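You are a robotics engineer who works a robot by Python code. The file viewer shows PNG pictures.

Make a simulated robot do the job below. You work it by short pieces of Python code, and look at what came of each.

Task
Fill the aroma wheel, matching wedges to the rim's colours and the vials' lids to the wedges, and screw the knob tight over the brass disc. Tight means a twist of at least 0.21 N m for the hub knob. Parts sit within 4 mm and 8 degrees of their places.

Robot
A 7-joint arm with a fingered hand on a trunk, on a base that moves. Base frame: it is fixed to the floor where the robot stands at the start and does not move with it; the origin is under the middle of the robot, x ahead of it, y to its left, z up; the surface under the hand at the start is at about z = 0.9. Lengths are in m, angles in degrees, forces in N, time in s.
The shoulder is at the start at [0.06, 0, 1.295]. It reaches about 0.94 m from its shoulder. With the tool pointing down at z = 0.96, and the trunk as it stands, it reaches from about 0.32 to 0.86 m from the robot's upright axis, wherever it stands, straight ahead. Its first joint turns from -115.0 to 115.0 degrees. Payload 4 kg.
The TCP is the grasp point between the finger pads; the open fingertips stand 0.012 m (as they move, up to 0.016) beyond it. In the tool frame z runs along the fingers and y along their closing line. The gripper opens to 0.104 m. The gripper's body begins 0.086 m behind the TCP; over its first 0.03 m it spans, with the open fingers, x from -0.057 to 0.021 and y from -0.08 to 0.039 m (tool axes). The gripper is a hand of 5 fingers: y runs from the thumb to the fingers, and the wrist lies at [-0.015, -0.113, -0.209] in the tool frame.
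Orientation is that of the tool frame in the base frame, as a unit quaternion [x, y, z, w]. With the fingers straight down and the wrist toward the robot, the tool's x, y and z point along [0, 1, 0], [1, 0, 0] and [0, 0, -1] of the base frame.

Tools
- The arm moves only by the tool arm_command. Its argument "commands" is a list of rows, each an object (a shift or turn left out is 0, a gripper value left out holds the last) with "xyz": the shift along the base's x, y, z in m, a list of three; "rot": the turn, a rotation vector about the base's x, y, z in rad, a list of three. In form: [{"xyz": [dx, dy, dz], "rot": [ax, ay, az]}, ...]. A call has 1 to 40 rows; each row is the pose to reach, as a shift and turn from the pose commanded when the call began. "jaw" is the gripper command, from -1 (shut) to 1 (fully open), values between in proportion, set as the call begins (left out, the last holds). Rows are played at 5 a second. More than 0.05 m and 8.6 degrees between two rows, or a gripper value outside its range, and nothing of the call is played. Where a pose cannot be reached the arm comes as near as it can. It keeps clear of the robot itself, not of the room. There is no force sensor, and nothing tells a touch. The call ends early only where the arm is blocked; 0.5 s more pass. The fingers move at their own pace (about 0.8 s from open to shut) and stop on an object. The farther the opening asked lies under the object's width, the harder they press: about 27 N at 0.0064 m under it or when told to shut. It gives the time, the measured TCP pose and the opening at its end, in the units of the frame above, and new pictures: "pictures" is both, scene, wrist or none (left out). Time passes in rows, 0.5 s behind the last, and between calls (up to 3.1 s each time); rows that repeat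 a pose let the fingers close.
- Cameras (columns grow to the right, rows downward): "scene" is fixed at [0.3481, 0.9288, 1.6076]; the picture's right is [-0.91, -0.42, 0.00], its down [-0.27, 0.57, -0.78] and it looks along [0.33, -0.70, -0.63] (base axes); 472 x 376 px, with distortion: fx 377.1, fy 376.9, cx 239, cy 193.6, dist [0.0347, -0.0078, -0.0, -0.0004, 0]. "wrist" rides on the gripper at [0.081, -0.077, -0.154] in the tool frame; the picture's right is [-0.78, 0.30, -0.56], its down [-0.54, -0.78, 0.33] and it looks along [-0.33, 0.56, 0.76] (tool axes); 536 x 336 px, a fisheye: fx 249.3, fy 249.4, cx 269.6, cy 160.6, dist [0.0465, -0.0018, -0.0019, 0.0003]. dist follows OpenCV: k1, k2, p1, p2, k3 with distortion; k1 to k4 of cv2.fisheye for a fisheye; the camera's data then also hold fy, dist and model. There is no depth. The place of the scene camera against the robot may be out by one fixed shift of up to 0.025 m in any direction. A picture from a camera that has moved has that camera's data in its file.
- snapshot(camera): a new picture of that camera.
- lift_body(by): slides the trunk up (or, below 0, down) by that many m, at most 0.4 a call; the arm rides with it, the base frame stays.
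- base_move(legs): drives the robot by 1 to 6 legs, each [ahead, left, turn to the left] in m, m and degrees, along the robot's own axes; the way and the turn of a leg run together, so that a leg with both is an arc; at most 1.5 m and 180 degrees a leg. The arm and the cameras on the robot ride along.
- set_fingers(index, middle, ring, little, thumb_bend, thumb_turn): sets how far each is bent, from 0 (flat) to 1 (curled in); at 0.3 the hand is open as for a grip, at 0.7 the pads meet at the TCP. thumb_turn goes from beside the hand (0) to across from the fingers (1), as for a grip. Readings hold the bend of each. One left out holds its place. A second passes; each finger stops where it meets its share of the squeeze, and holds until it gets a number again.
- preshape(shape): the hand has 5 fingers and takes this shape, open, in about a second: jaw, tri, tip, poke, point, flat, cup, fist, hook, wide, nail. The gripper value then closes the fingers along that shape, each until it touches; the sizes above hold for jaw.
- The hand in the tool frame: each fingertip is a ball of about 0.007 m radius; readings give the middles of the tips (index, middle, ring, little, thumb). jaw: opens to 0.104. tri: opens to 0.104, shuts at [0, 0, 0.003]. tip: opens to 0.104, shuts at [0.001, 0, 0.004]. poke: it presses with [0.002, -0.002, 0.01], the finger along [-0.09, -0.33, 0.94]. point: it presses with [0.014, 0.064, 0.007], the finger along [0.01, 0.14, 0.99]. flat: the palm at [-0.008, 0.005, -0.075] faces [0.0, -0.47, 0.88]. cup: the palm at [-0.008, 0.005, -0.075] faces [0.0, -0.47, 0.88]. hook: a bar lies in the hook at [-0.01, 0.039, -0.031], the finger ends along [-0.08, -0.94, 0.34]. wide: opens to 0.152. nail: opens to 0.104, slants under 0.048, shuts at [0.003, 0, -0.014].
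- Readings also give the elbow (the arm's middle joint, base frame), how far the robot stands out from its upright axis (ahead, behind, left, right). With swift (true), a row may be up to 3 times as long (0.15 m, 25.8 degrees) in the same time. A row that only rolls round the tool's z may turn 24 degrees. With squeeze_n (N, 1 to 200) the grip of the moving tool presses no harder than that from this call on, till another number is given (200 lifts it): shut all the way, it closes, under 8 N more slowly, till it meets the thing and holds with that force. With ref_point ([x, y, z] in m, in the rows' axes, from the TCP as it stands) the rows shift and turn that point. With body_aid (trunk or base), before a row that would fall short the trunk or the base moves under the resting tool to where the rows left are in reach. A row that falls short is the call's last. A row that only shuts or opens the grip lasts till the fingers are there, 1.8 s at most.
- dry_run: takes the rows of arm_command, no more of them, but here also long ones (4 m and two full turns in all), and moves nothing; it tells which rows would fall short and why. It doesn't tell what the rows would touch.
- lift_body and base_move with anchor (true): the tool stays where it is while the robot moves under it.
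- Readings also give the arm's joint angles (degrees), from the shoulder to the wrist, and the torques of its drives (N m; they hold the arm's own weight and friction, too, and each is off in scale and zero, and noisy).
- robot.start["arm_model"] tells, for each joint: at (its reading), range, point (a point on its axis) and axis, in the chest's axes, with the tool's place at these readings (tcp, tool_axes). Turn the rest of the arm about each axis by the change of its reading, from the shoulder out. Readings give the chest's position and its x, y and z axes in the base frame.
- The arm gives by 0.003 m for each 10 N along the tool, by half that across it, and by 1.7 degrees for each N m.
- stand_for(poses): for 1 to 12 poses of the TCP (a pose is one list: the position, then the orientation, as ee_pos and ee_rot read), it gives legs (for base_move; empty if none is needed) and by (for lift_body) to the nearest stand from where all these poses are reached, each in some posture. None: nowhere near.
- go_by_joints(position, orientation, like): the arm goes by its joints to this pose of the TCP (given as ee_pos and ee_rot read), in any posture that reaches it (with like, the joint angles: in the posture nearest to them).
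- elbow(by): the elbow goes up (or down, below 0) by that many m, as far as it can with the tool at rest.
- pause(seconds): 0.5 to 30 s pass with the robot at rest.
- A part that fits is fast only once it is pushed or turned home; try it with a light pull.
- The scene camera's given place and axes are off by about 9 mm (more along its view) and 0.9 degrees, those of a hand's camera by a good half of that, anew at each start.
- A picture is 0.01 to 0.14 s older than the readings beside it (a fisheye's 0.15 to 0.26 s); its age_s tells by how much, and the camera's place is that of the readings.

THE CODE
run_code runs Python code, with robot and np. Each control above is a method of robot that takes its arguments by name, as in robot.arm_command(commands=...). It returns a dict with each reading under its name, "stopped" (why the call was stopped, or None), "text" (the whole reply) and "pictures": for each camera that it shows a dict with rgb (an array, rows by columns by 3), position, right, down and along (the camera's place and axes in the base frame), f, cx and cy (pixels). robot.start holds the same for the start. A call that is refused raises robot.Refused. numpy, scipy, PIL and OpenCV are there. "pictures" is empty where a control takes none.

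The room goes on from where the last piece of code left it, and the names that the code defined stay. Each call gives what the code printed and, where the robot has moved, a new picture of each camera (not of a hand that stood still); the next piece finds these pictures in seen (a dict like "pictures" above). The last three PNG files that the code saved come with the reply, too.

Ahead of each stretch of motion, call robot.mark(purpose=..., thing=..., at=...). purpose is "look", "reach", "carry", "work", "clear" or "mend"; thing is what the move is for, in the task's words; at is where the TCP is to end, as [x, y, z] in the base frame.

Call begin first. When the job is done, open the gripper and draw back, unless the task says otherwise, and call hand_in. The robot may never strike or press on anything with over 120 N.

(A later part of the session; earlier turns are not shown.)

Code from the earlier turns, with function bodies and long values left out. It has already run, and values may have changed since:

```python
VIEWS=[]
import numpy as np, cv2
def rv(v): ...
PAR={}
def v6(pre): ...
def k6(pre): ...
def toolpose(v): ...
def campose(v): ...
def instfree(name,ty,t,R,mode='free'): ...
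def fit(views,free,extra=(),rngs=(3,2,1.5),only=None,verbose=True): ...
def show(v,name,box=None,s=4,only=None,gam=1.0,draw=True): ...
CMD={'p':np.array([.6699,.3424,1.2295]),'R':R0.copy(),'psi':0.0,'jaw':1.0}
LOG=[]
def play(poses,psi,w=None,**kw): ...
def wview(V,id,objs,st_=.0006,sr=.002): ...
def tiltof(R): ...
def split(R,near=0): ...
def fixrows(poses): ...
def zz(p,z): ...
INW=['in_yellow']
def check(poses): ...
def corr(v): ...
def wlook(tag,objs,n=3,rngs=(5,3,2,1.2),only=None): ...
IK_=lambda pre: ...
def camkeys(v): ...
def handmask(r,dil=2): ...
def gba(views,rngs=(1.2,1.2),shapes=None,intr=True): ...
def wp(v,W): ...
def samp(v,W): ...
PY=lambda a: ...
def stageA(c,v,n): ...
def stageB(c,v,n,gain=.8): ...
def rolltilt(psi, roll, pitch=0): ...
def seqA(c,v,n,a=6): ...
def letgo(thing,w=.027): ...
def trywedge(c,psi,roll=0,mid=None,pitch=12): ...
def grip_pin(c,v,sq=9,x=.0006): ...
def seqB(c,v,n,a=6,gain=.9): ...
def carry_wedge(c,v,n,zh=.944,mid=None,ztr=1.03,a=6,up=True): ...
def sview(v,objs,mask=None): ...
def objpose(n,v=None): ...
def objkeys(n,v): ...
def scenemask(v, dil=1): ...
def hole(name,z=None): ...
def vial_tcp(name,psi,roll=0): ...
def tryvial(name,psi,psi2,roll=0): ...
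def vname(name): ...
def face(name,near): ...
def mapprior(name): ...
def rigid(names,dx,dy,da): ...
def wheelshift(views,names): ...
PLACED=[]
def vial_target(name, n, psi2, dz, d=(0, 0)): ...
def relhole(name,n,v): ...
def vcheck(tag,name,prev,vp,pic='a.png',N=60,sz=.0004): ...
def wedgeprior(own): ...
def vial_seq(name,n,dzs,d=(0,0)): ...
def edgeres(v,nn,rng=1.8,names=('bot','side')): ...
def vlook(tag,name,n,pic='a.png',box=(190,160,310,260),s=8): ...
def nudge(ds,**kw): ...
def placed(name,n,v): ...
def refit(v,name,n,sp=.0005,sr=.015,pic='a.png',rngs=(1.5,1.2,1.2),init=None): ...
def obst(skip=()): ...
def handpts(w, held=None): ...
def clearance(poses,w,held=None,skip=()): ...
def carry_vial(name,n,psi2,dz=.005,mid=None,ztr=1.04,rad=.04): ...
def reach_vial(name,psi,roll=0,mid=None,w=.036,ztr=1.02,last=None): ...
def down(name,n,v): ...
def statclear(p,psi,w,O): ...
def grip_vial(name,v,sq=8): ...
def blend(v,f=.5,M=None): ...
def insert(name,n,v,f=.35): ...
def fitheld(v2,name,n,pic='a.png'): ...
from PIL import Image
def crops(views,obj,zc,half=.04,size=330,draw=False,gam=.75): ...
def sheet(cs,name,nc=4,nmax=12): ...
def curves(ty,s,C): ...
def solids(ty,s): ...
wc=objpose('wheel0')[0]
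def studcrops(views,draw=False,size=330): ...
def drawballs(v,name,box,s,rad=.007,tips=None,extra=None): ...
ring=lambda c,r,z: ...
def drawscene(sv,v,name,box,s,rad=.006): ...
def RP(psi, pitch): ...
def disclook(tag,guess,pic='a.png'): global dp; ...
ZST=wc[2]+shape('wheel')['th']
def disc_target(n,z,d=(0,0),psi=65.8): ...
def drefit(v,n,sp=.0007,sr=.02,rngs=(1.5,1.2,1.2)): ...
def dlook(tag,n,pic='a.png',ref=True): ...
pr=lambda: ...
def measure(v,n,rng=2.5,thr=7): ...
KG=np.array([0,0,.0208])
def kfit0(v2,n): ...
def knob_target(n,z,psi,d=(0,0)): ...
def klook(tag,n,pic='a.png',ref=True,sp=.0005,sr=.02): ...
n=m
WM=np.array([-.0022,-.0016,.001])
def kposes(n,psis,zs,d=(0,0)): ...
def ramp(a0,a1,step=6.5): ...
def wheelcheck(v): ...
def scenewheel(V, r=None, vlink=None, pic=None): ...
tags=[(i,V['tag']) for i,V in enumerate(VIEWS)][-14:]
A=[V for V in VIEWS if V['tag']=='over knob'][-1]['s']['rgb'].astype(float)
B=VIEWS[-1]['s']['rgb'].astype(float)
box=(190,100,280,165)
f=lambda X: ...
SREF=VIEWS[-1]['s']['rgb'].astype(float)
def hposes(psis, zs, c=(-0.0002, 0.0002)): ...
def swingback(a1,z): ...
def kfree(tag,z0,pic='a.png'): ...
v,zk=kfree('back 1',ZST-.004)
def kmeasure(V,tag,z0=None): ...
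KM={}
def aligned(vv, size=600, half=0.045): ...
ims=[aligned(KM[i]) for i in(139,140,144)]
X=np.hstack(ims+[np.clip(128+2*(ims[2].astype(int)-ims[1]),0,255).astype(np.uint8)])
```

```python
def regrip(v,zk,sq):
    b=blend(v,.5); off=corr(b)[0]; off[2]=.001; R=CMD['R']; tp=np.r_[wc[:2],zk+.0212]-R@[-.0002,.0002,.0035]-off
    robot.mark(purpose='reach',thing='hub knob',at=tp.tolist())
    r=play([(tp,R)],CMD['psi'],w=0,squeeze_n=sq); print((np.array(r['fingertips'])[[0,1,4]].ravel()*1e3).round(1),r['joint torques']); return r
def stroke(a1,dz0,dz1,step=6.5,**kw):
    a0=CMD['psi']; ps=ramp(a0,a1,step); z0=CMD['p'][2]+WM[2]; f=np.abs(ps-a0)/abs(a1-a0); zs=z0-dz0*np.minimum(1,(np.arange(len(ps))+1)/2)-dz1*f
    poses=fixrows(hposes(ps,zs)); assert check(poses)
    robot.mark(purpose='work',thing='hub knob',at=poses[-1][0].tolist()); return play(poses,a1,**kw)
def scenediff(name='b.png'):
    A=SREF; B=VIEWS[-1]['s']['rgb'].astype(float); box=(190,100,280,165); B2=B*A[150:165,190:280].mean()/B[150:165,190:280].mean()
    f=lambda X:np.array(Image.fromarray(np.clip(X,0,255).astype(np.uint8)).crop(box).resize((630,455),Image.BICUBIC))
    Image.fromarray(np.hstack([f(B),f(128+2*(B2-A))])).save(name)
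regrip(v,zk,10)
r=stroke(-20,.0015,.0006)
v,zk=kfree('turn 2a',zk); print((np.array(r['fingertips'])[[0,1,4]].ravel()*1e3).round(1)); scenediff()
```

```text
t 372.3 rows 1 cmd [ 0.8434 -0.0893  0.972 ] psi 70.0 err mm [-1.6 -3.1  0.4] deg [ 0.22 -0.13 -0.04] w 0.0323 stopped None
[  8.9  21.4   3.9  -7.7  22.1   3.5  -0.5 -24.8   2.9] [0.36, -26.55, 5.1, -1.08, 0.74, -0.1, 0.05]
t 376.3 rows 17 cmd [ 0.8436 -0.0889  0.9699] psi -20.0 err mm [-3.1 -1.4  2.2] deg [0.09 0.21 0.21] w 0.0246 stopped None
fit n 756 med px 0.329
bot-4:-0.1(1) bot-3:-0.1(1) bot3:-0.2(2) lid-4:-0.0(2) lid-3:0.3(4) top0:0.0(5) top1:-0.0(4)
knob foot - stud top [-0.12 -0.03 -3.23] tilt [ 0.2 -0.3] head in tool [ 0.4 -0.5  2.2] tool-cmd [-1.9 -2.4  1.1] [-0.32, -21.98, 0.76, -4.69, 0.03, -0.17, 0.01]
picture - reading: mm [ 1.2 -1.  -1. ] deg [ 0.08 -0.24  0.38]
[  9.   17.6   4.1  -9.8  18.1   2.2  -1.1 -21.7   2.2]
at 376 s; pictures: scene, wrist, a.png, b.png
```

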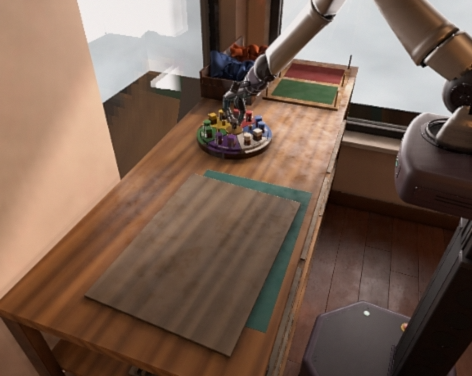

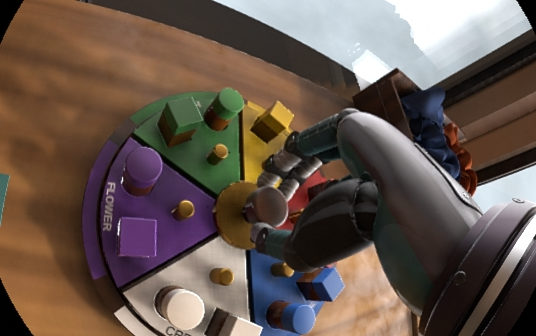

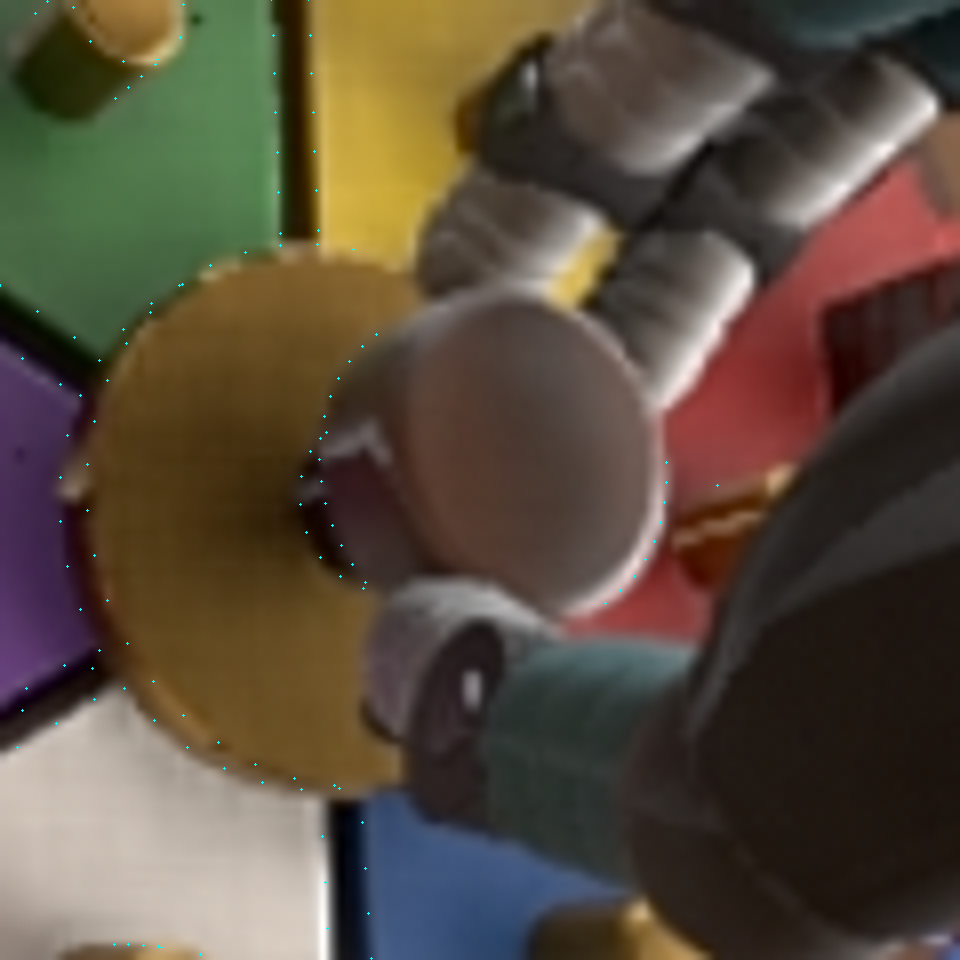

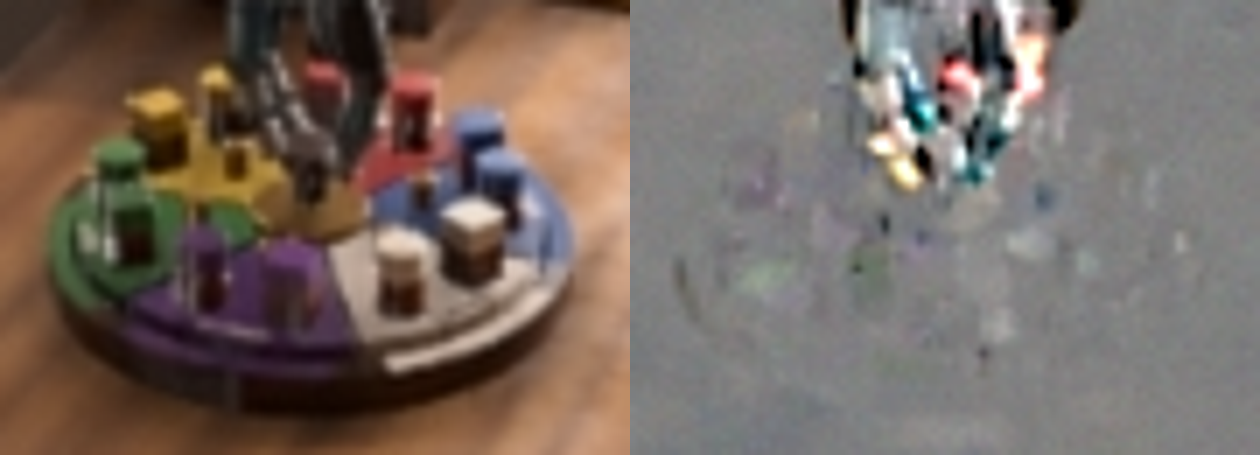

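```python
r=stroke(-105,.0005,.0006)
v,zk=kfree('turn 2b',zk); print((np.array(r['fingertips'])[[0,1,4]].ravel()*1e3).round(1)); scenediff()
```

```text
t 380.2 rows 16 cmd [ 0.844  -0.089   0.9688] psi -105.0 err mm [-2.9 -1.8  2.2] deg [ 0.17  0.45 -0.18] w 0.0236 stopped None
fit n 754 med px 0.285
bot3:0.0(2) lid-4:0.1(2) lid-3:-0.1(5) top0:-0.0(5) top1:0.1(4)
knob foot - stud top [ 0.06 -0.09 -3.66] tilt [0.2 0.2] head in tool [ 0.5 -0.5  2.5] tool-cmd [-2.9 -2.2  2. ] [0.19, -23.86, -0.17, -7.17, -0.39, -0.39, 0.07]
picture - reading: mm [-0.1 -0.4 -0.1] deg [-0.01 -0.14  0.21]
[  9.   17.6   4.1  -8.4  18.1   3.7  -0.2 -21.1   2.7]
at 380 s; pictures: scene, wrist, a.png, b.png
```

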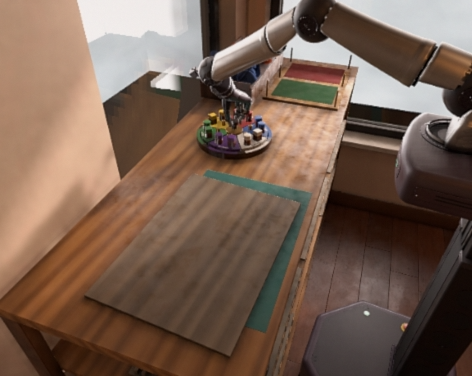

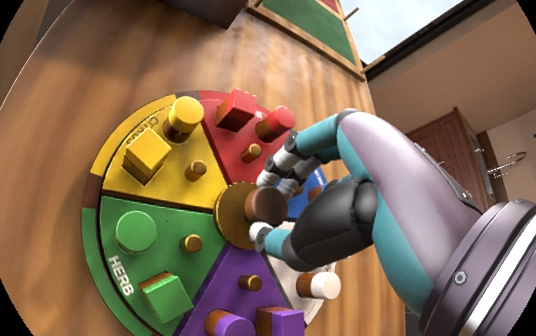

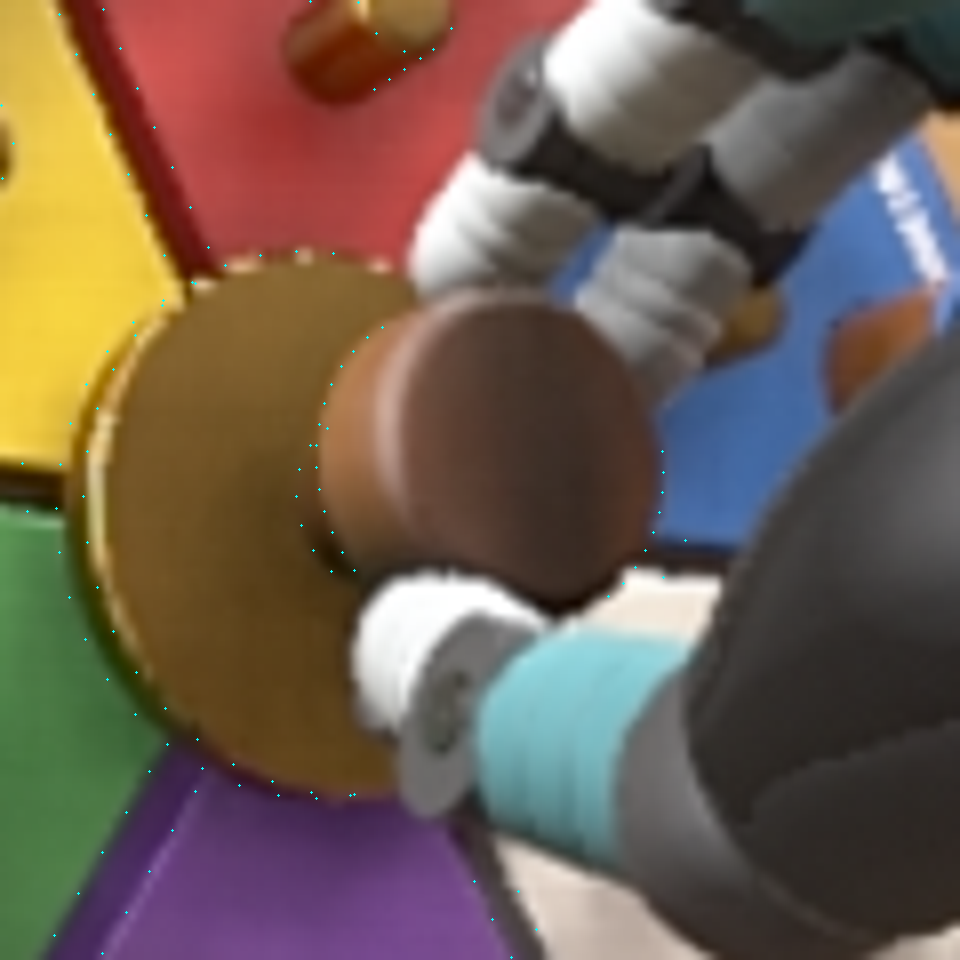

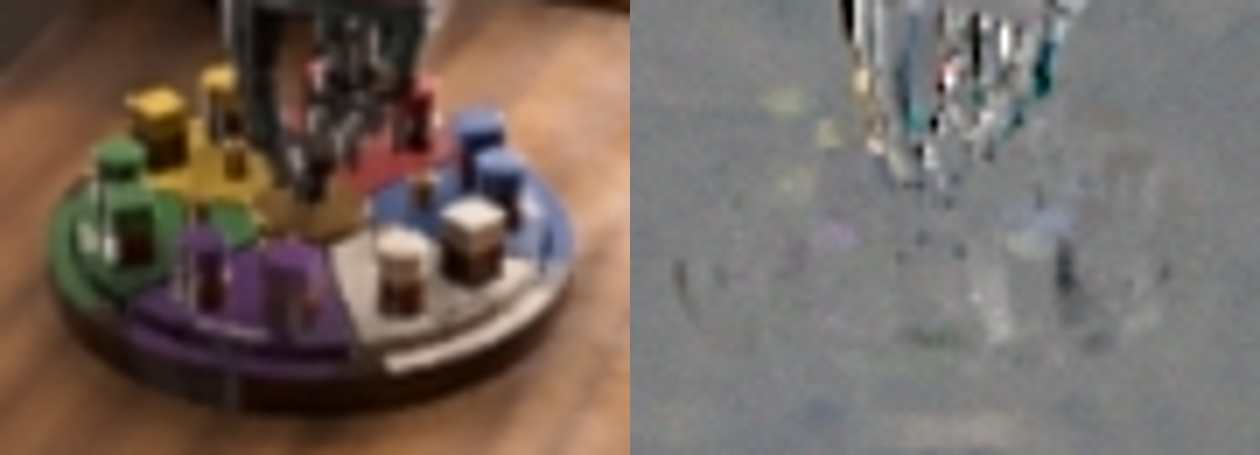

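```python
def kmeasure(V,tag,z0=None):
    objs=['wheel0']+INW; id='k%d'%len(PAR); vv=wview(V,id,objs+PLACED+['p_disc'],st_=.003,sr=.02); vv['V']=V; fit([vv],k6('T'+id),only=objs,rngs=(5,3,2,1.2,1.2),verbose=False)
    instfree('q_knob','knob',np.r_[wc[:2],ZST-.003 if z0 is None else z0],np.eye(3),'free'); vv['objs']=objs+PLACED+['p_disc','q_knob']; ks=k6('q_knob')
    pr=lambda:np.r_[(v6('q_knob')[:2]-wc[:2])/.00003,v6('q_knob')[3:]/[.001,.001,.001]]
    fit([vv],ks,extra=[(pr,ks)],only=['q_knob'],rngs=(2.5,2,1.5,1.2),verbose=False); t,R=objpose('q_knob'); vv['zk']=t[2]
    tt,RR=toolpose(vv); print('%-14s'%tag,'foot - stud top %.2f'%((t[2]-ZST)*1e3),'tool',tt,'psi %.2f'%split(RR,0)[0],end='  '); edgeres(vv,'q_knob'); return vv
for i in range(139,len(VIEWS)): KM[i]=kmeasure(VIEWS[i],VIEWS[i]['tag'])
def pair(i,j):
    a,b=aligned(KM[i]),aligned(KM[j]); return np.hstack([a,b,np.clip(128+2*(b.astype(int)-a),0,255).astype(np.uint8)])
Image.fromarray(np.vstack([pair(141,145),pair(143,146)])).save('a.png')
```

```text
enter knob     foot - stud top -2.44 tool [ 0.8397 -0.0906  0.9723] psi 70.37  bot-3:-0.2(1) bot3:-0.8(2) bot4:-0.8(2) lid-4:-0.1(2) lid-3:-0.1(3) top0:0.0(5) top1:-0.3(3)
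set knob       foot - stud top -2.39 tool [ 0.8399 -0.0905  0.9711] psi 69.85  bot-4:-0.3(1) bot-3:-0.4(1) bot3:-1.0(1) bot4:-0.7(2) lid-4:-0.1(2) lid-3:-0.3(4) top0:-0.1(4) top1:-0.4(3)
turn 1a        foot - stud top -2.21 tool [ 0.8425 -0.0897  0.9701] psi -19.38  bot-4:-0.3(1) bot-3:-2.0(1) bot3:-0.4(2) bot4:-0.9(2) lid-4:0.3(2) lid-3:0.2(3) top0:-0.0(6) top1:-0.2(4)
turn 1b        foot - stud top -3.33 tool [ 0.8435 -0.092   0.9699] psi -103.96  bot-4:-0.1(1) bot3:-0.1(2) bot4:-0.0(2) lid-4:0.5(1) lid-3:0.2(3) top0:-0.0(6) top1:0.2(4)
turn 1b again  foot - stud top -3.28 tool [ 0.8435 -0.092   0.9699] psi -103.96  bot-4:-0.1(1) bot3:-0.0(2) bot4:0.1(2) lid-4:0.5(1) lid-3:0.2(3) top0:0.0(6) top1:0.2(4)
back 1         foot - stud top -2.89 tool [ 0.8415 -0.091   0.9708] psi 69.75  bot-3:-0.1(1) bot3:-0.7(1) lid-4:-0.4(2) lid-3:0.0(5) lid2:0.1(4) lid3:0.1(2) top-2:0.2(5) top-1:1.3(1) top0:0.0(8) top1:-0.4(5) top2:0.1(1)
turn 2a        foot - stud top -3.05 tool [ 0.8418 -0.0912  0.9711] psi -19.18  bot-4:-0.3(1) bot3:-0.3(2) lid-4:0.0(2) lid-3:0.3(4) top0:0.1(5) top1:-0.1(4)
turn 2b        foot - stud top -3.57 tool [ 0.8409 -0.0912  0.9709] psi -104.93  bot3:0.0(2) lid-4:0.2(2) lid-3:-0.2(5) top0:-0.0(5) top1:0.2(3)
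at 380 s; pictures: a.png
```

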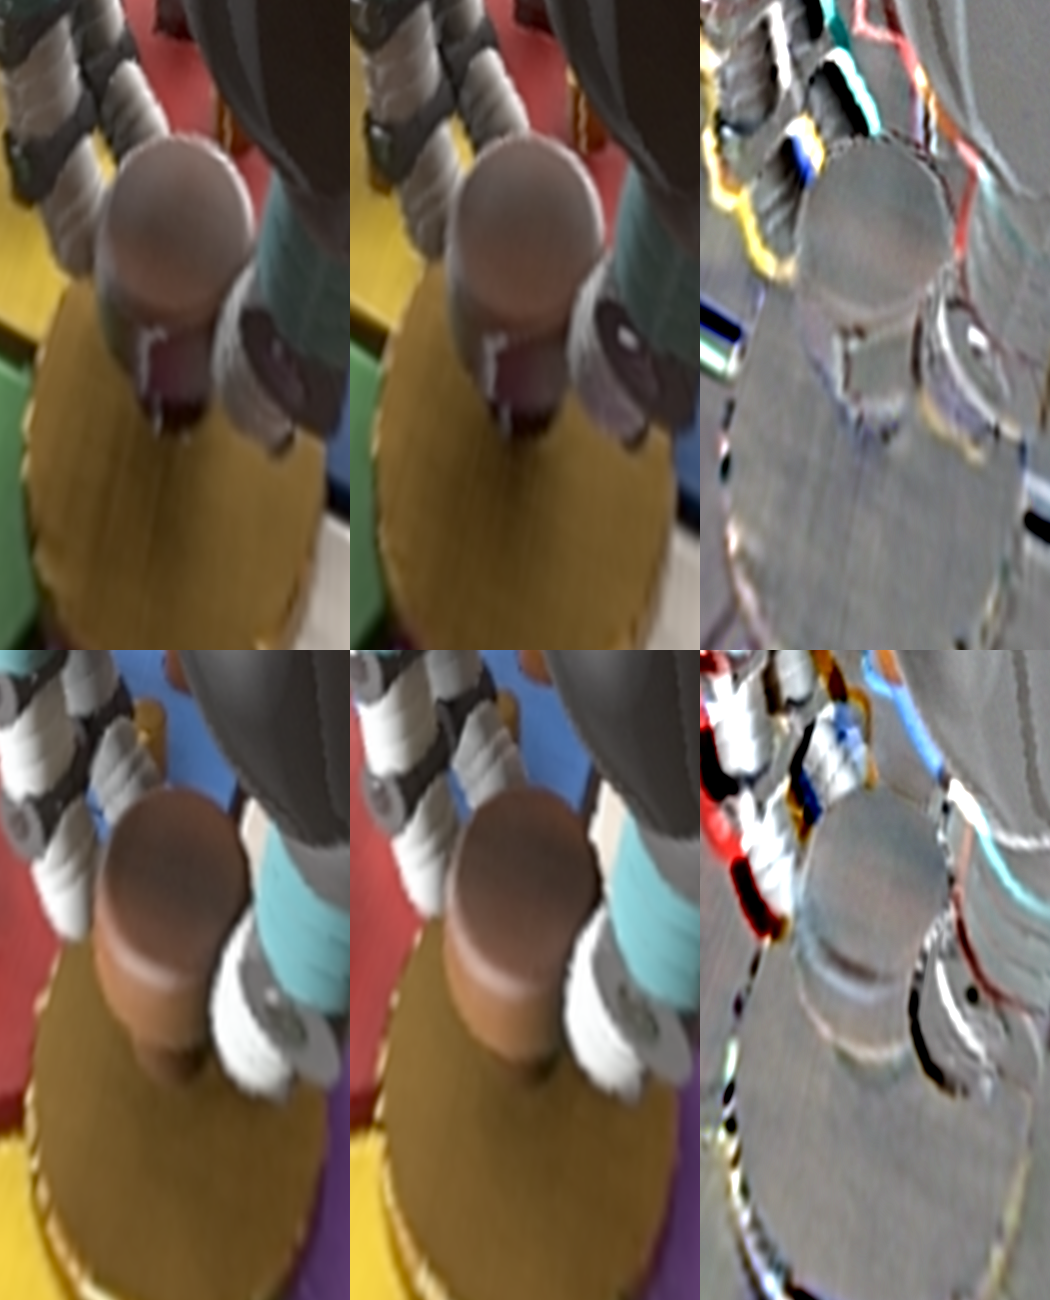

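```python
AM=robot.start['arm_model']
def chain(r):
    q=np.radians(np.array(r['joint angles'])-AM['at']); Rc=np.array(r['chest axes']).T; pc=np.array(r['chest position'])
    R=Rc.copy(); t=pc.copy(); out=[]
    for a,p,d in zip(np.array(AM['axis']),np.array(AM['point']),q):
        ax=R@a; P=R@p+t; Ri=rv(a/np.linalg.norm(a)*d); t=R@(p-Ri@p)+t; R=R@Ri; out.append((ax,P,R.copy()))
    return out,R@np.array(AM['tcp'])+t
def gfeat(r,i):
    ch,tcp=chain(r); ax,P,_=ch[i]; w=np.cross([0,0,1.],ax); f=[1.]
    for k in range(i,7):
        f+=list(w@ch[k][2]*.1)
        if k>i: f.append(w@(ch[k][1]-P))
    return np.array(f)
RS=[L['r'] for L in LOG]; print(len(RS),np.abs([chain(r)[1]-r['ee_pos'] for r in RS]).mean(0))
free=[L['r'] for L in LOG if L['e'][2]<.0025 and not(L['r']['time']>357.5 and L['r']['gripper_width']<.035)]
GW=[];GS=[]
for i in range(7):
    X=np.array([gfeat(r,i) for r in free]); y=np.array([r['joint torques'][i] for r in free]); w=np.ones(len(y))
    for it in range(10):
        c=np.linalg.solve((X*w[:,None]).T@X+1e-5*np.eye(X.shape[1]),(X*w[:,None]).T@y); e=y-X@c; s=1.48*np.median(abs(e)); w=1/(1+(e/(2*s))**2)
    GW.append(c);GS.append(s)
print(len(free),np.round(GS,3))
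def wrench(r,pr=True):
    ch,tcp=chain(r); e=np.array([r['joint torques'][i]-gfeat(r,i)@GW[i] for i in range(7)])
    J=np.array([np.r_[np.cross(ax,tcp-P),ax] for ax,P,_ in ch])      # torque of the drives = J @ (what the hand puts on the knob)
    A=np.r_[J/np.array(GS)[:,None],np.diag(1/np.array([15,15,15,.12,.12,2.]))]; b=np.r_[e/np.array(GS),np.zeros(6)]
    x=np.linalg.lstsq(A,b,rcond=None)[0]; sd=np.sqrt(np.diag(np.linalg.inv(A.T@A)))
    if pr: print('t %.1f F'%r['time'],x[:3].round(1),'M',x[3:].round(2),'sd Mz %.2f'%sd[5],'resid',e.round(2))
    return x
for L in LOG[-16:]: wrench(L['r'])
```

```text
173 [0.0015 0.0015 0.0009]
155 [0.428 0.548 0.267 0.313 0.054 0.083 0.04 ]
t 343.1 F [-0.2 -0.3  2. ] M [-0.02 -0.02 -0.07] sd Mz 0.08 resid [ 0.54 -1.6   0.34  0.17  0.16 -0.05  0.05]
t 344.4 F [-0.8  0.1  1.5] M [-0.01  0.    0.01] sd Mz 0.08 resid [ 0.16 -0.38  0.55  0.09  0.12  0.2   0.03]
t 345.4 F [0.7 0.2 2. ] M [ 0.07 -0.01  0.09] sd Mz 0.08 resid [-0.45 -0.4   1.19 -0.29  0.37 -0.03 -0.06]
t 346.9 F [-0.3  0.1 -0. ] M [-0.01  0.01  0.  ] sd Mz 0.08 resid [-0.07  0.21  0.06 -0.01 -0.02  0.08  0.01]
t 350.6 F [-0.2 -0.6 -0.3] M [0.06 0.   0.07] sd Mz 0.09 resid [ 0.55  0.43 -0.3  -0.03 -0.01  0.09 -0.08]
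t 352.0 F [ 0.7  0.4 -0.9] M [-0.03  0.02  0.  ] sd Mz 0.09 resid [-0.16  0.31  0.05 -0.28 -0.07 -0.01 -0.01]
t 353.3 F [-0.3  0.2  0.3] M [-0.01  0.    0.01] sd Mz 0.09 resid [-0.1   0.13  0.14  0.21  0.02  0.01  0.01]
t 357.1 F [-0.   0.  -0.3] M [ 0.01 -0.04 -0.  ] sd Mz 0.08 resid [ 0.43  0.45  0.14  0.35 -0.02 -0.03 -0.02]
t 358.0 F [-0.6 -0.1 -2.6] M [ 0.07 -0.07 -0.03] sd Mz 0.08 resid [ 0.87  1.78 -0.88  0.3  -0.26  0.03 -0.02]
t 358.8 F [  2.5   0.2 -11.8] M [ 0.16 -0.05  0.01] sd Mz 0.08 resid [-0.51  7.14 -2.77 -0.47 -0.97 -0.63 -0.19]
t 362.6 F [ 1.9  0.4 -6. ] M [ 0.    0.01 -0.05] sd Mz 0.08 resid [-0.64  3.42  0.38  1.2   0.11  0.11  0.02]
t 366.2 F [ 3.7 -1.5 -6.2] M [ 0.06  0.07 -0.1 ] sd Mz 0.08 resid [ 0.9   3.6   0.92 -0.47  0.39 -0.86  0.11]
t 371.6 F [-0.2  0.3 -0.5] M [ 0.07 -0.03  0.1 ] sd Mz 0.08 resid [-0.14  0.68 -0.09  0.06  0.07  0.11 -0.08]
t 372.3 F [-0.1 -0.3  0.4] M [ 0.02 -0.01 -0.04] sd Mz 0.08 resid [ 0.4  -0.03  0.24 -0.15 -0.   -0.02  0.02]
t 376.3 F [-2.4  0.9 -1.4] M [-0.    0.01 -0.07] sd Mz 0.07 resid [-0.28  1.71 -0.25  1.67  0.11  0.33 -0.02]
t 380.2 F [ 2.9 -0.1 -4.4] M [ 0.01  0.06 -0.04] sd Mz 0.08 resid [ 0.22  2.77  1.37 -0.44  0.33 -0.7   0.04]
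at 380 s; pictures: none, as the robot has not moved
```

```python
def cycle(zk,sq=12,a0=72,a1=-108,tag='turn'):
    swingback(a0,zk+.0212+.0035)
    robot.mark(purpose='reach',thing='hub knob',at=CMD['p'].tolist())
    r=play([(CMD['p'],CMD['R'])],CMD['psi'],w=0,squeeze_n=sq); print((np.array(r['fingertips'])[[0,1,4]].ravel()*1e3).round(1)); wrench(r)
    r=stroke(a1,.0006,.0008,step=7.5); print((np.array(r['fingertips'])[[0,1,4]].ravel()*1e3).round(1)); x=wrench(r)
    v,zk=kfree(tag,zk-.0006); KM[len(VIEWS)-1]=kmeasure(VIEWS[-1],tag,zk); scenediff(); return v,zk,x
v,zk,x=cycle(zk,tag='turn 3')
```

```text
t 385.8 rows 25 cmd [ 0.8435 -0.0893  0.9713] psi 72.0 err mm [-1.7 -1.8 -1.3] deg [-0.02 -0.22 -0.06] w 0.0492 stopped None
t 387.9 rows 1 cmd [ 0.8435 -0.0893  0.9713] psi 72.0 err mm [-1.5 -1.5 -1.4] deg [-0.02 -0.22 -0.19] w 0.0253 stopped None
[  8.6  17.8   4.5  -7.2  17.2   4.8  -0.5 -21.1   2.1]
t 387.9 F [-0.7 -2.2 -0. ] M [ 0.03 -0.03  0.02] sd Mz 0.08 resid [ 1.81 -0.14 -0.39 -0.62 -0.44 -0.01 -0.06]
t 394.0 rows 28 cmd [ 0.844  -0.089   0.9699] psi -108.0 err mm [-2.8 -2.3  1.1] deg [-0.13  0.01 -0.06] w 0.0256 stopped None
[  9.1  16.4   3.1  -9.6  18.    3.2  -0.5 -21.1   2.1]
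t 394.0 F [ 1.3  1.2 -3.3] M [-0.02  0.02 -0.01] sd Mz 0.08 resid [-0.58  1.79  1.62  0.19  0.5  -0.37 -0.01]
fit n 759 med px 0.289
bot-4:-0.0(1) bot3:0.1(2) bot4:0.8(2) lid-4:0.2(2) lid-3:-0.1(4) top0:0.0(4) top1:0.0(4)
knob foot - stud top [ 0.02 -0.08 -4.4 ] tilt [0.1 0.1] head in tool [ 0.1 -0.3  2.9] tool-cmd [-2.6 -2.   0.7] [-0.62, -24.83, -0.94, -6.3, -0.24, -0.1, 0.02]
picture - reading: mm [ 0.2  0.2 -0.4] deg [0.09 0.1  0.32]
turn 3         foot - stud top -4.22 tool [ 0.8414 -0.0909  0.9708] psi -107.70  bot-4:-0.0(1) bot3:0.2(2) bot4:0.8(2) lid-4:0.1(2) lid-3:-0.1(4) top0:-0.0(4) top1:0.1(4)
at 394 s; pictures: scene, wrist, a.png, b.png
```

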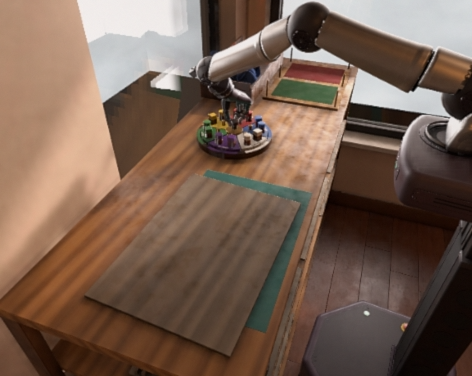

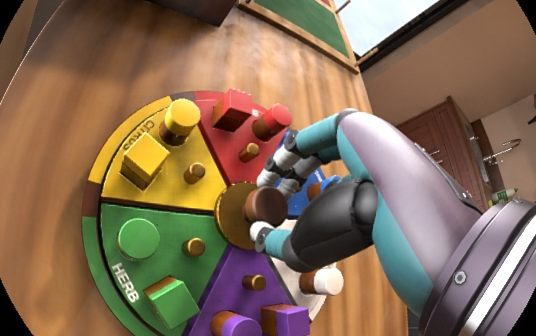

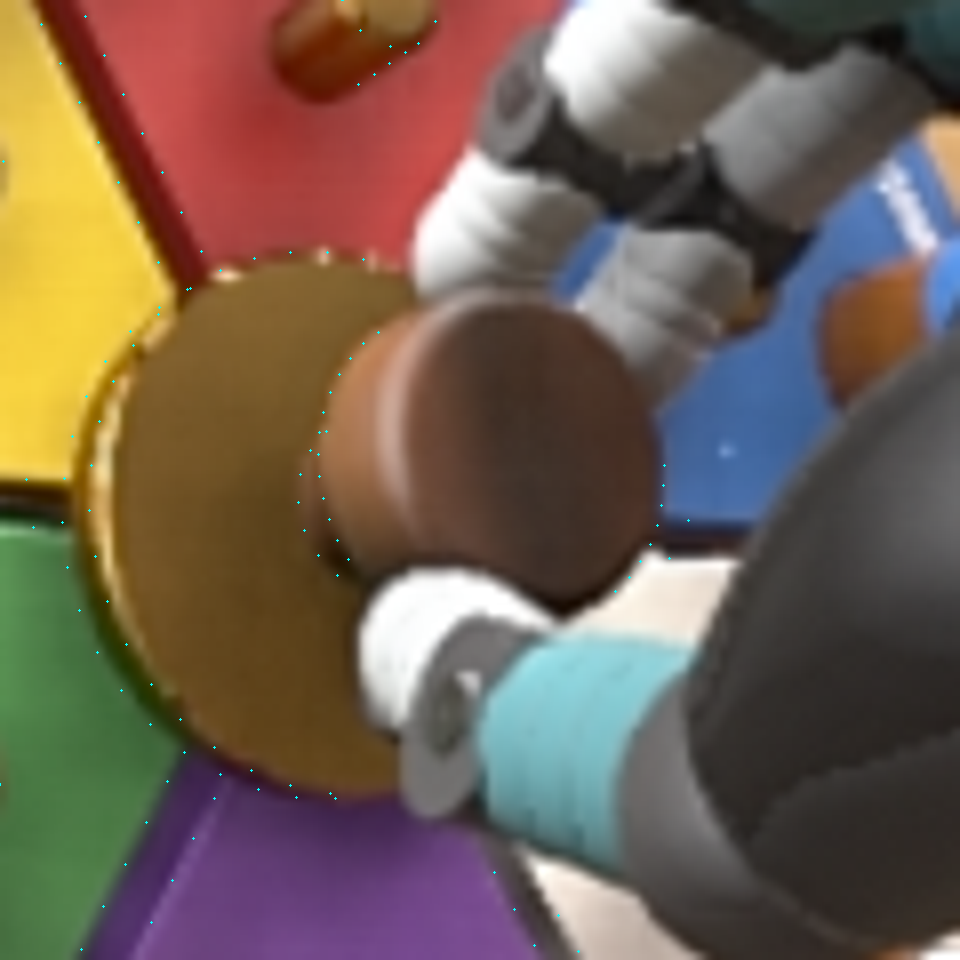

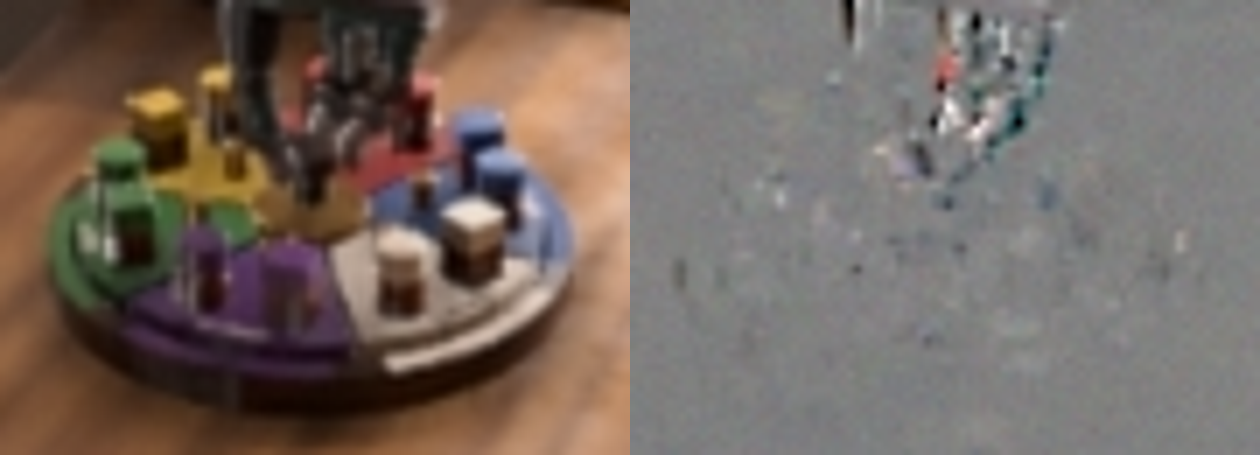

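```python
import inspect
v,zk,x=cycle(zk,tag='turn 4')
```

```text
t 400.5 rows 25 cmd [ 0.8435 -0.0893  0.9705] psi 72.0 err mm [-1.4 -2.5 -1.3] deg [ 0.11 -0.12 -0.19] w 0.0486 stopped None
t 402.9 rows 1 cmd [ 0.8435 -0.0893  0.9705] psi 72.0 err mm [-1.8 -2.9 -1.3] deg [-0.   -0.1  -0.19] w 0.0229 stopped None
[  9.9  19.1   4.5  -9.2  19.2   3.3   0.1 -19.7   3.5]
t 402.9 F [-1.4  1.   0.2] M [-0.01 -0.02 -0.07] sd Mz 0.08 resid [-0.    0.3   0.03  0.74  0.14  0.31  0.11]
t 409.1 rows 28 cmd [ 0.844  -0.089   0.9691] psi -108.0 err mm [-3.4 -1.7  2.4] deg [ 0.25  0.18 -0.06] w 0.0226 stopped None
[  9.9  19.1   4.5  -8.2  17.7   4.4   0.1 -19.7   3.5]
t 409.1 F [ 1.4 -0.1 -1.7] M [-0.06 -0.01 -0.06] sd Mz 0.08 resid [-0.52  0.72  0.1   0.05  0.09 -0.36  0.1 ]
fit n 763 med px 0.295
bot3:0.0(2) bot4:0.2(1) lid-4:0.0(2) lid-3:-0.0(4) top0:-0.0(4) top1:0.2(3)
knob foot - stud top [ 0.03 -0.09 -5.02] tilt [0.2 0.1] head in tool [0.  0.5 3.7] tool-cmd [-2.2 -1.3  1.6] [-0.55, -26.0, -1.72, -6.69, -0.64, -0.05, 0.13]
picture - reading: mm [ 1.2  0.4 -0.8] deg [ 0.04 -0.14 -0.03]
turn 4         foot - stud top -4.86 tool [ 0.8416 -0.0903  0.9708] psi -108.08  bot3:0.0(2) bot4:0.2(1) lid-4:0.0(2) lid-3:-0.1(4) top0:-0.0(5) top1:0.3(3)
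at 409 s; pictures: scene, wrist, a.png, b.png
```

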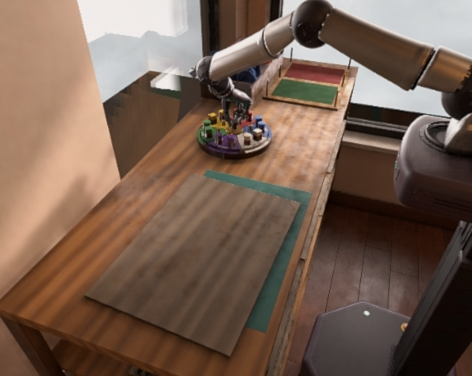

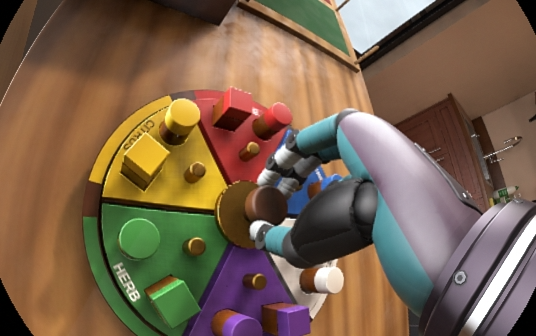

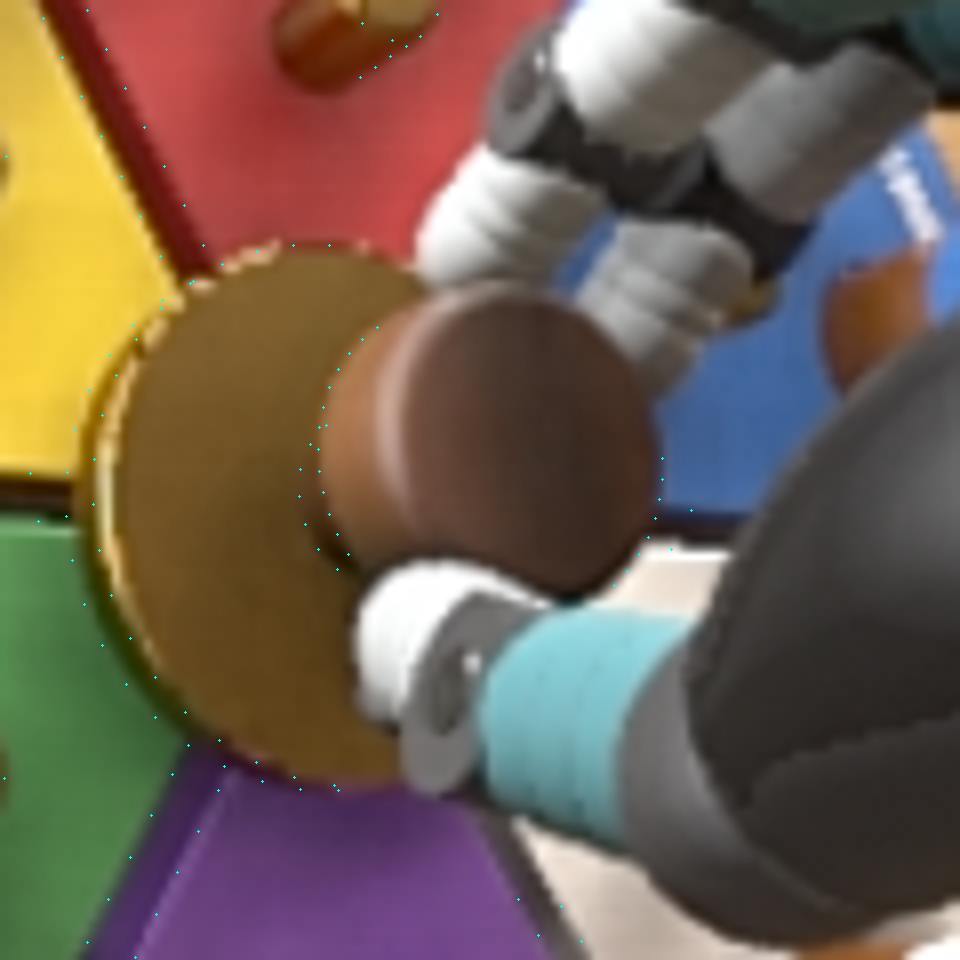

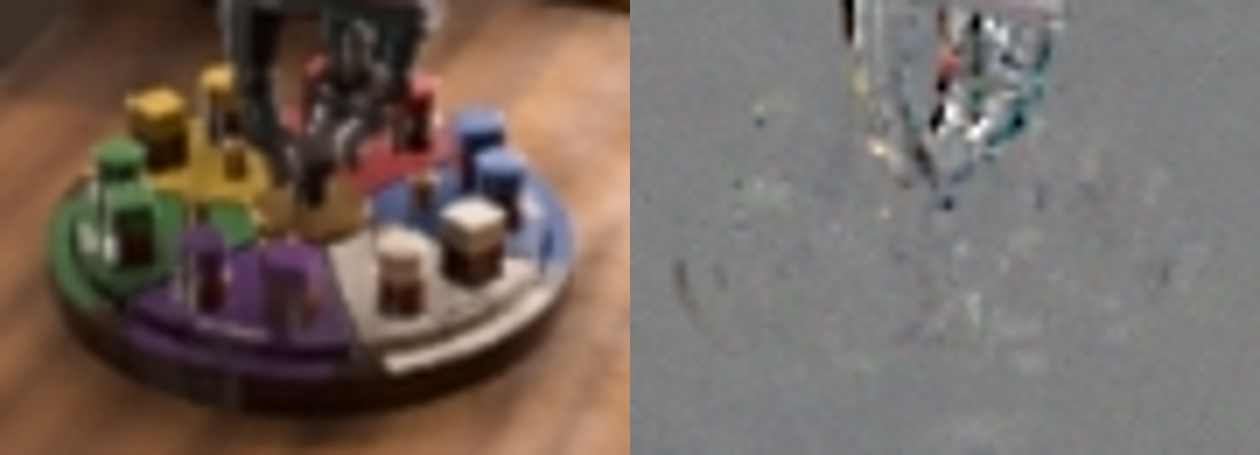

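```python
v,zk,x=cycle(zk,tag='turn 5')
```

```text
t 415.4 rows 25 cmd [ 0.8435 -0.0893  0.9699] psi 72.0 err mm [-2.8 -2.5  0.6] deg [-0.02 -0.22 -0.06] w 0.049 stopped None
t 417.1 rows 1 cmd [ 0.8435 -0.0893  0.9699] psi 72.0 err mm [-2.7 -2.6  0.7] deg [-0.02 -0.22 -0.06] w 0.0215 stopped None
[  9.3  17.3   4.1  -8.1  18.2   4.6  -0.1 -19.2   2.7]
t 417.1 F [-0.3  0.   0.2] M [ 0.06 -0.02  0.02] sd Mz 0.08 resid [ 0.11  0.12 -0.05 -0.11  0.08  0.1  -0.01]
t 423.2 rows 28 cmd [ 0.844  -0.089   0.9685] psi -108.0 err mm [-0.6 -0.8  1.8] deg [-0.2   0.25 -0.3 ] w 0.0222 stopped None
[  9.3  17.3   4.1  -8.1  18.2   4.6  -0.1 -19.2   2.7]
t 423.2 F [-1.2  2.4 -3.5] M [ 0.01  0.05 -0.12] sd Mz 0.08 resid [-1.11  3.46  1.43  0.87  0.89  0.28 -0.07]
fit n 761 med px 0.313
bot-4:-0.3(1) bot3:0.4(2) bot4:0.7(2) lid-4:0.1(2) lid-3:-0.0(3) top0:-0.1(5) top1:0.0(3)
knob foot - stud top [ 0.   -0.05 -6.03] tilt [ 0.  -0.1] head in tool [-0.6  0.5  4.1] tool-cmd [-1.7 -1.4  1.5] [-1.16, -23.17, -0.92, -5.75, 0.14, 0.56, -0.04]
picture - reading: mm [-1.1 -0.7 -0.3] deg [ 0.27 -0.1   0.44]
turn 5         foot - stud top -5.75 tool [ 0.8422 -0.0905  0.9701] psi -107.81  bot-4:-0.3(1) bot3:0.3(2) bot4:0.7(2) lid-4:0.2(2) lid-3:0.0(3) top0:-0.0(5) top1:0.0(3)
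at 423 s; pictures: scene, wrist, a.png, b.png
```

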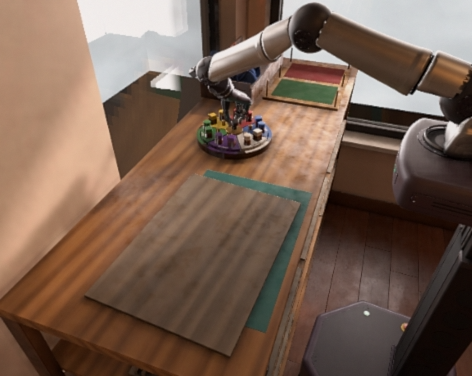

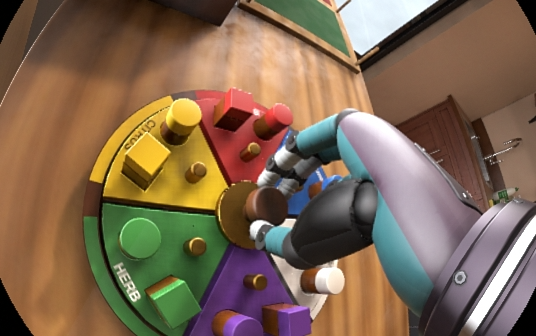

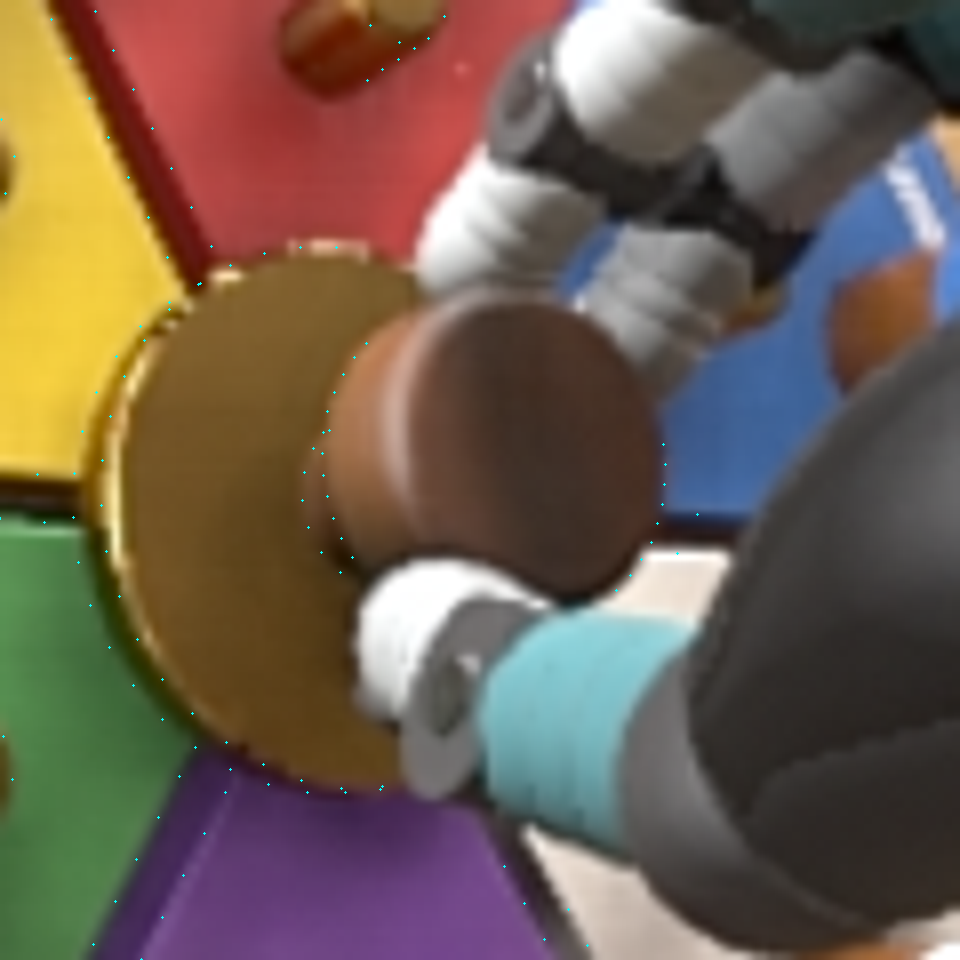

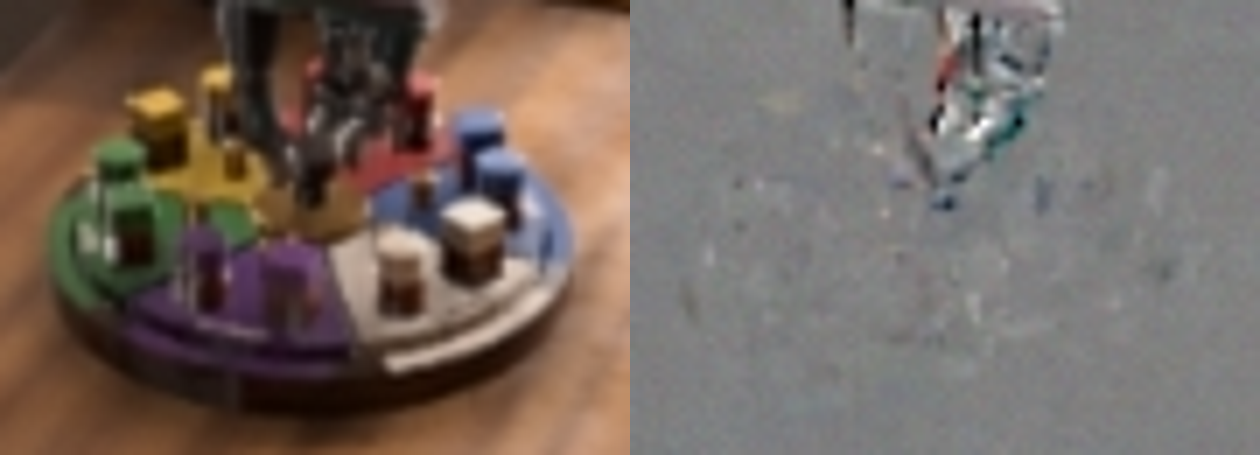

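```python
v,zk,x=cycle(zk,tag='turn 6')
```

```text
t 429.5 rows 25 cmd [ 0.8435 -0.0893  0.9689] psi 72.0 err mm [-2.2 -2.5  0.7] deg [ 0.33 -0.16 -0.06] w 0.0484 stopped None
t 431.3 rows 1 cmd [ 0.8435 -0.0893  0.9689] psi 72.0 err mm [-1.3 -1.2  0.4] deg [ 0.2  -0.25 -0.06] w 0.024 stopped None
[  8.9  17.2   3.7  -9.5  17.5   3.4   0.  -21.    2.5]
t 431.3 F [ 0.4 -1.7  0.5] M [ 0.05 -0.02  0.03] sd Mz 0.08 resid [ 1.04 -0.51 -0.06 -0.77 -0.19 -0.18 -0.08]
t 437.4 rows 28 cmd [ 0.844  -0.089   0.9675] psi -108.0 err mm [-0.9 -2.5  1.5] deg [-0.22  0.14 -0.06] w 0.0227 stopped None
[  8.9  17.2   3.7  -9.5  17.5   3.4  -0.7 -20.2   3.3]
t 437.4 F [-1.2  2.4 -2.5] M [-0.03  0.05 -0.1 ] sd Mz 0.08 resid [-0.82  2.62  1.7   0.61  0.71  0.33 -0.06]
fit n 762 med px 0.311
bot3:0.1(2) bot4:0.1(1) lid-4:0.0(2) lid-3:0.0(3) top0:-0.0(3) top1:0.3(3)
knob foot - stud top [ 0.01 -0.07 -6.49] tilt [0.2 0.1] head in tool [-0.4 -0.   2.9] tool-cmd [-2.  -1.9  1. ] [-0.89, -23.95, -0.99, -5.89, -0.05, 0.59, -0.03]
picture - reading: mm [-1.1  0.6 -0.5] deg [0.18 0.04 0.44]
turn 6         foot - stud top -6.30 tool [ 0.8418 -0.0909  0.9685] psi -107.52  bot3:0.1(2) bot4:0.1(1) lid-4:0.1(2) lid-3:0.0(3) top0:-0.0(3) top1:0.4(3)
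at 437 s; pictures: scene, wrist, a.png, b.png
```

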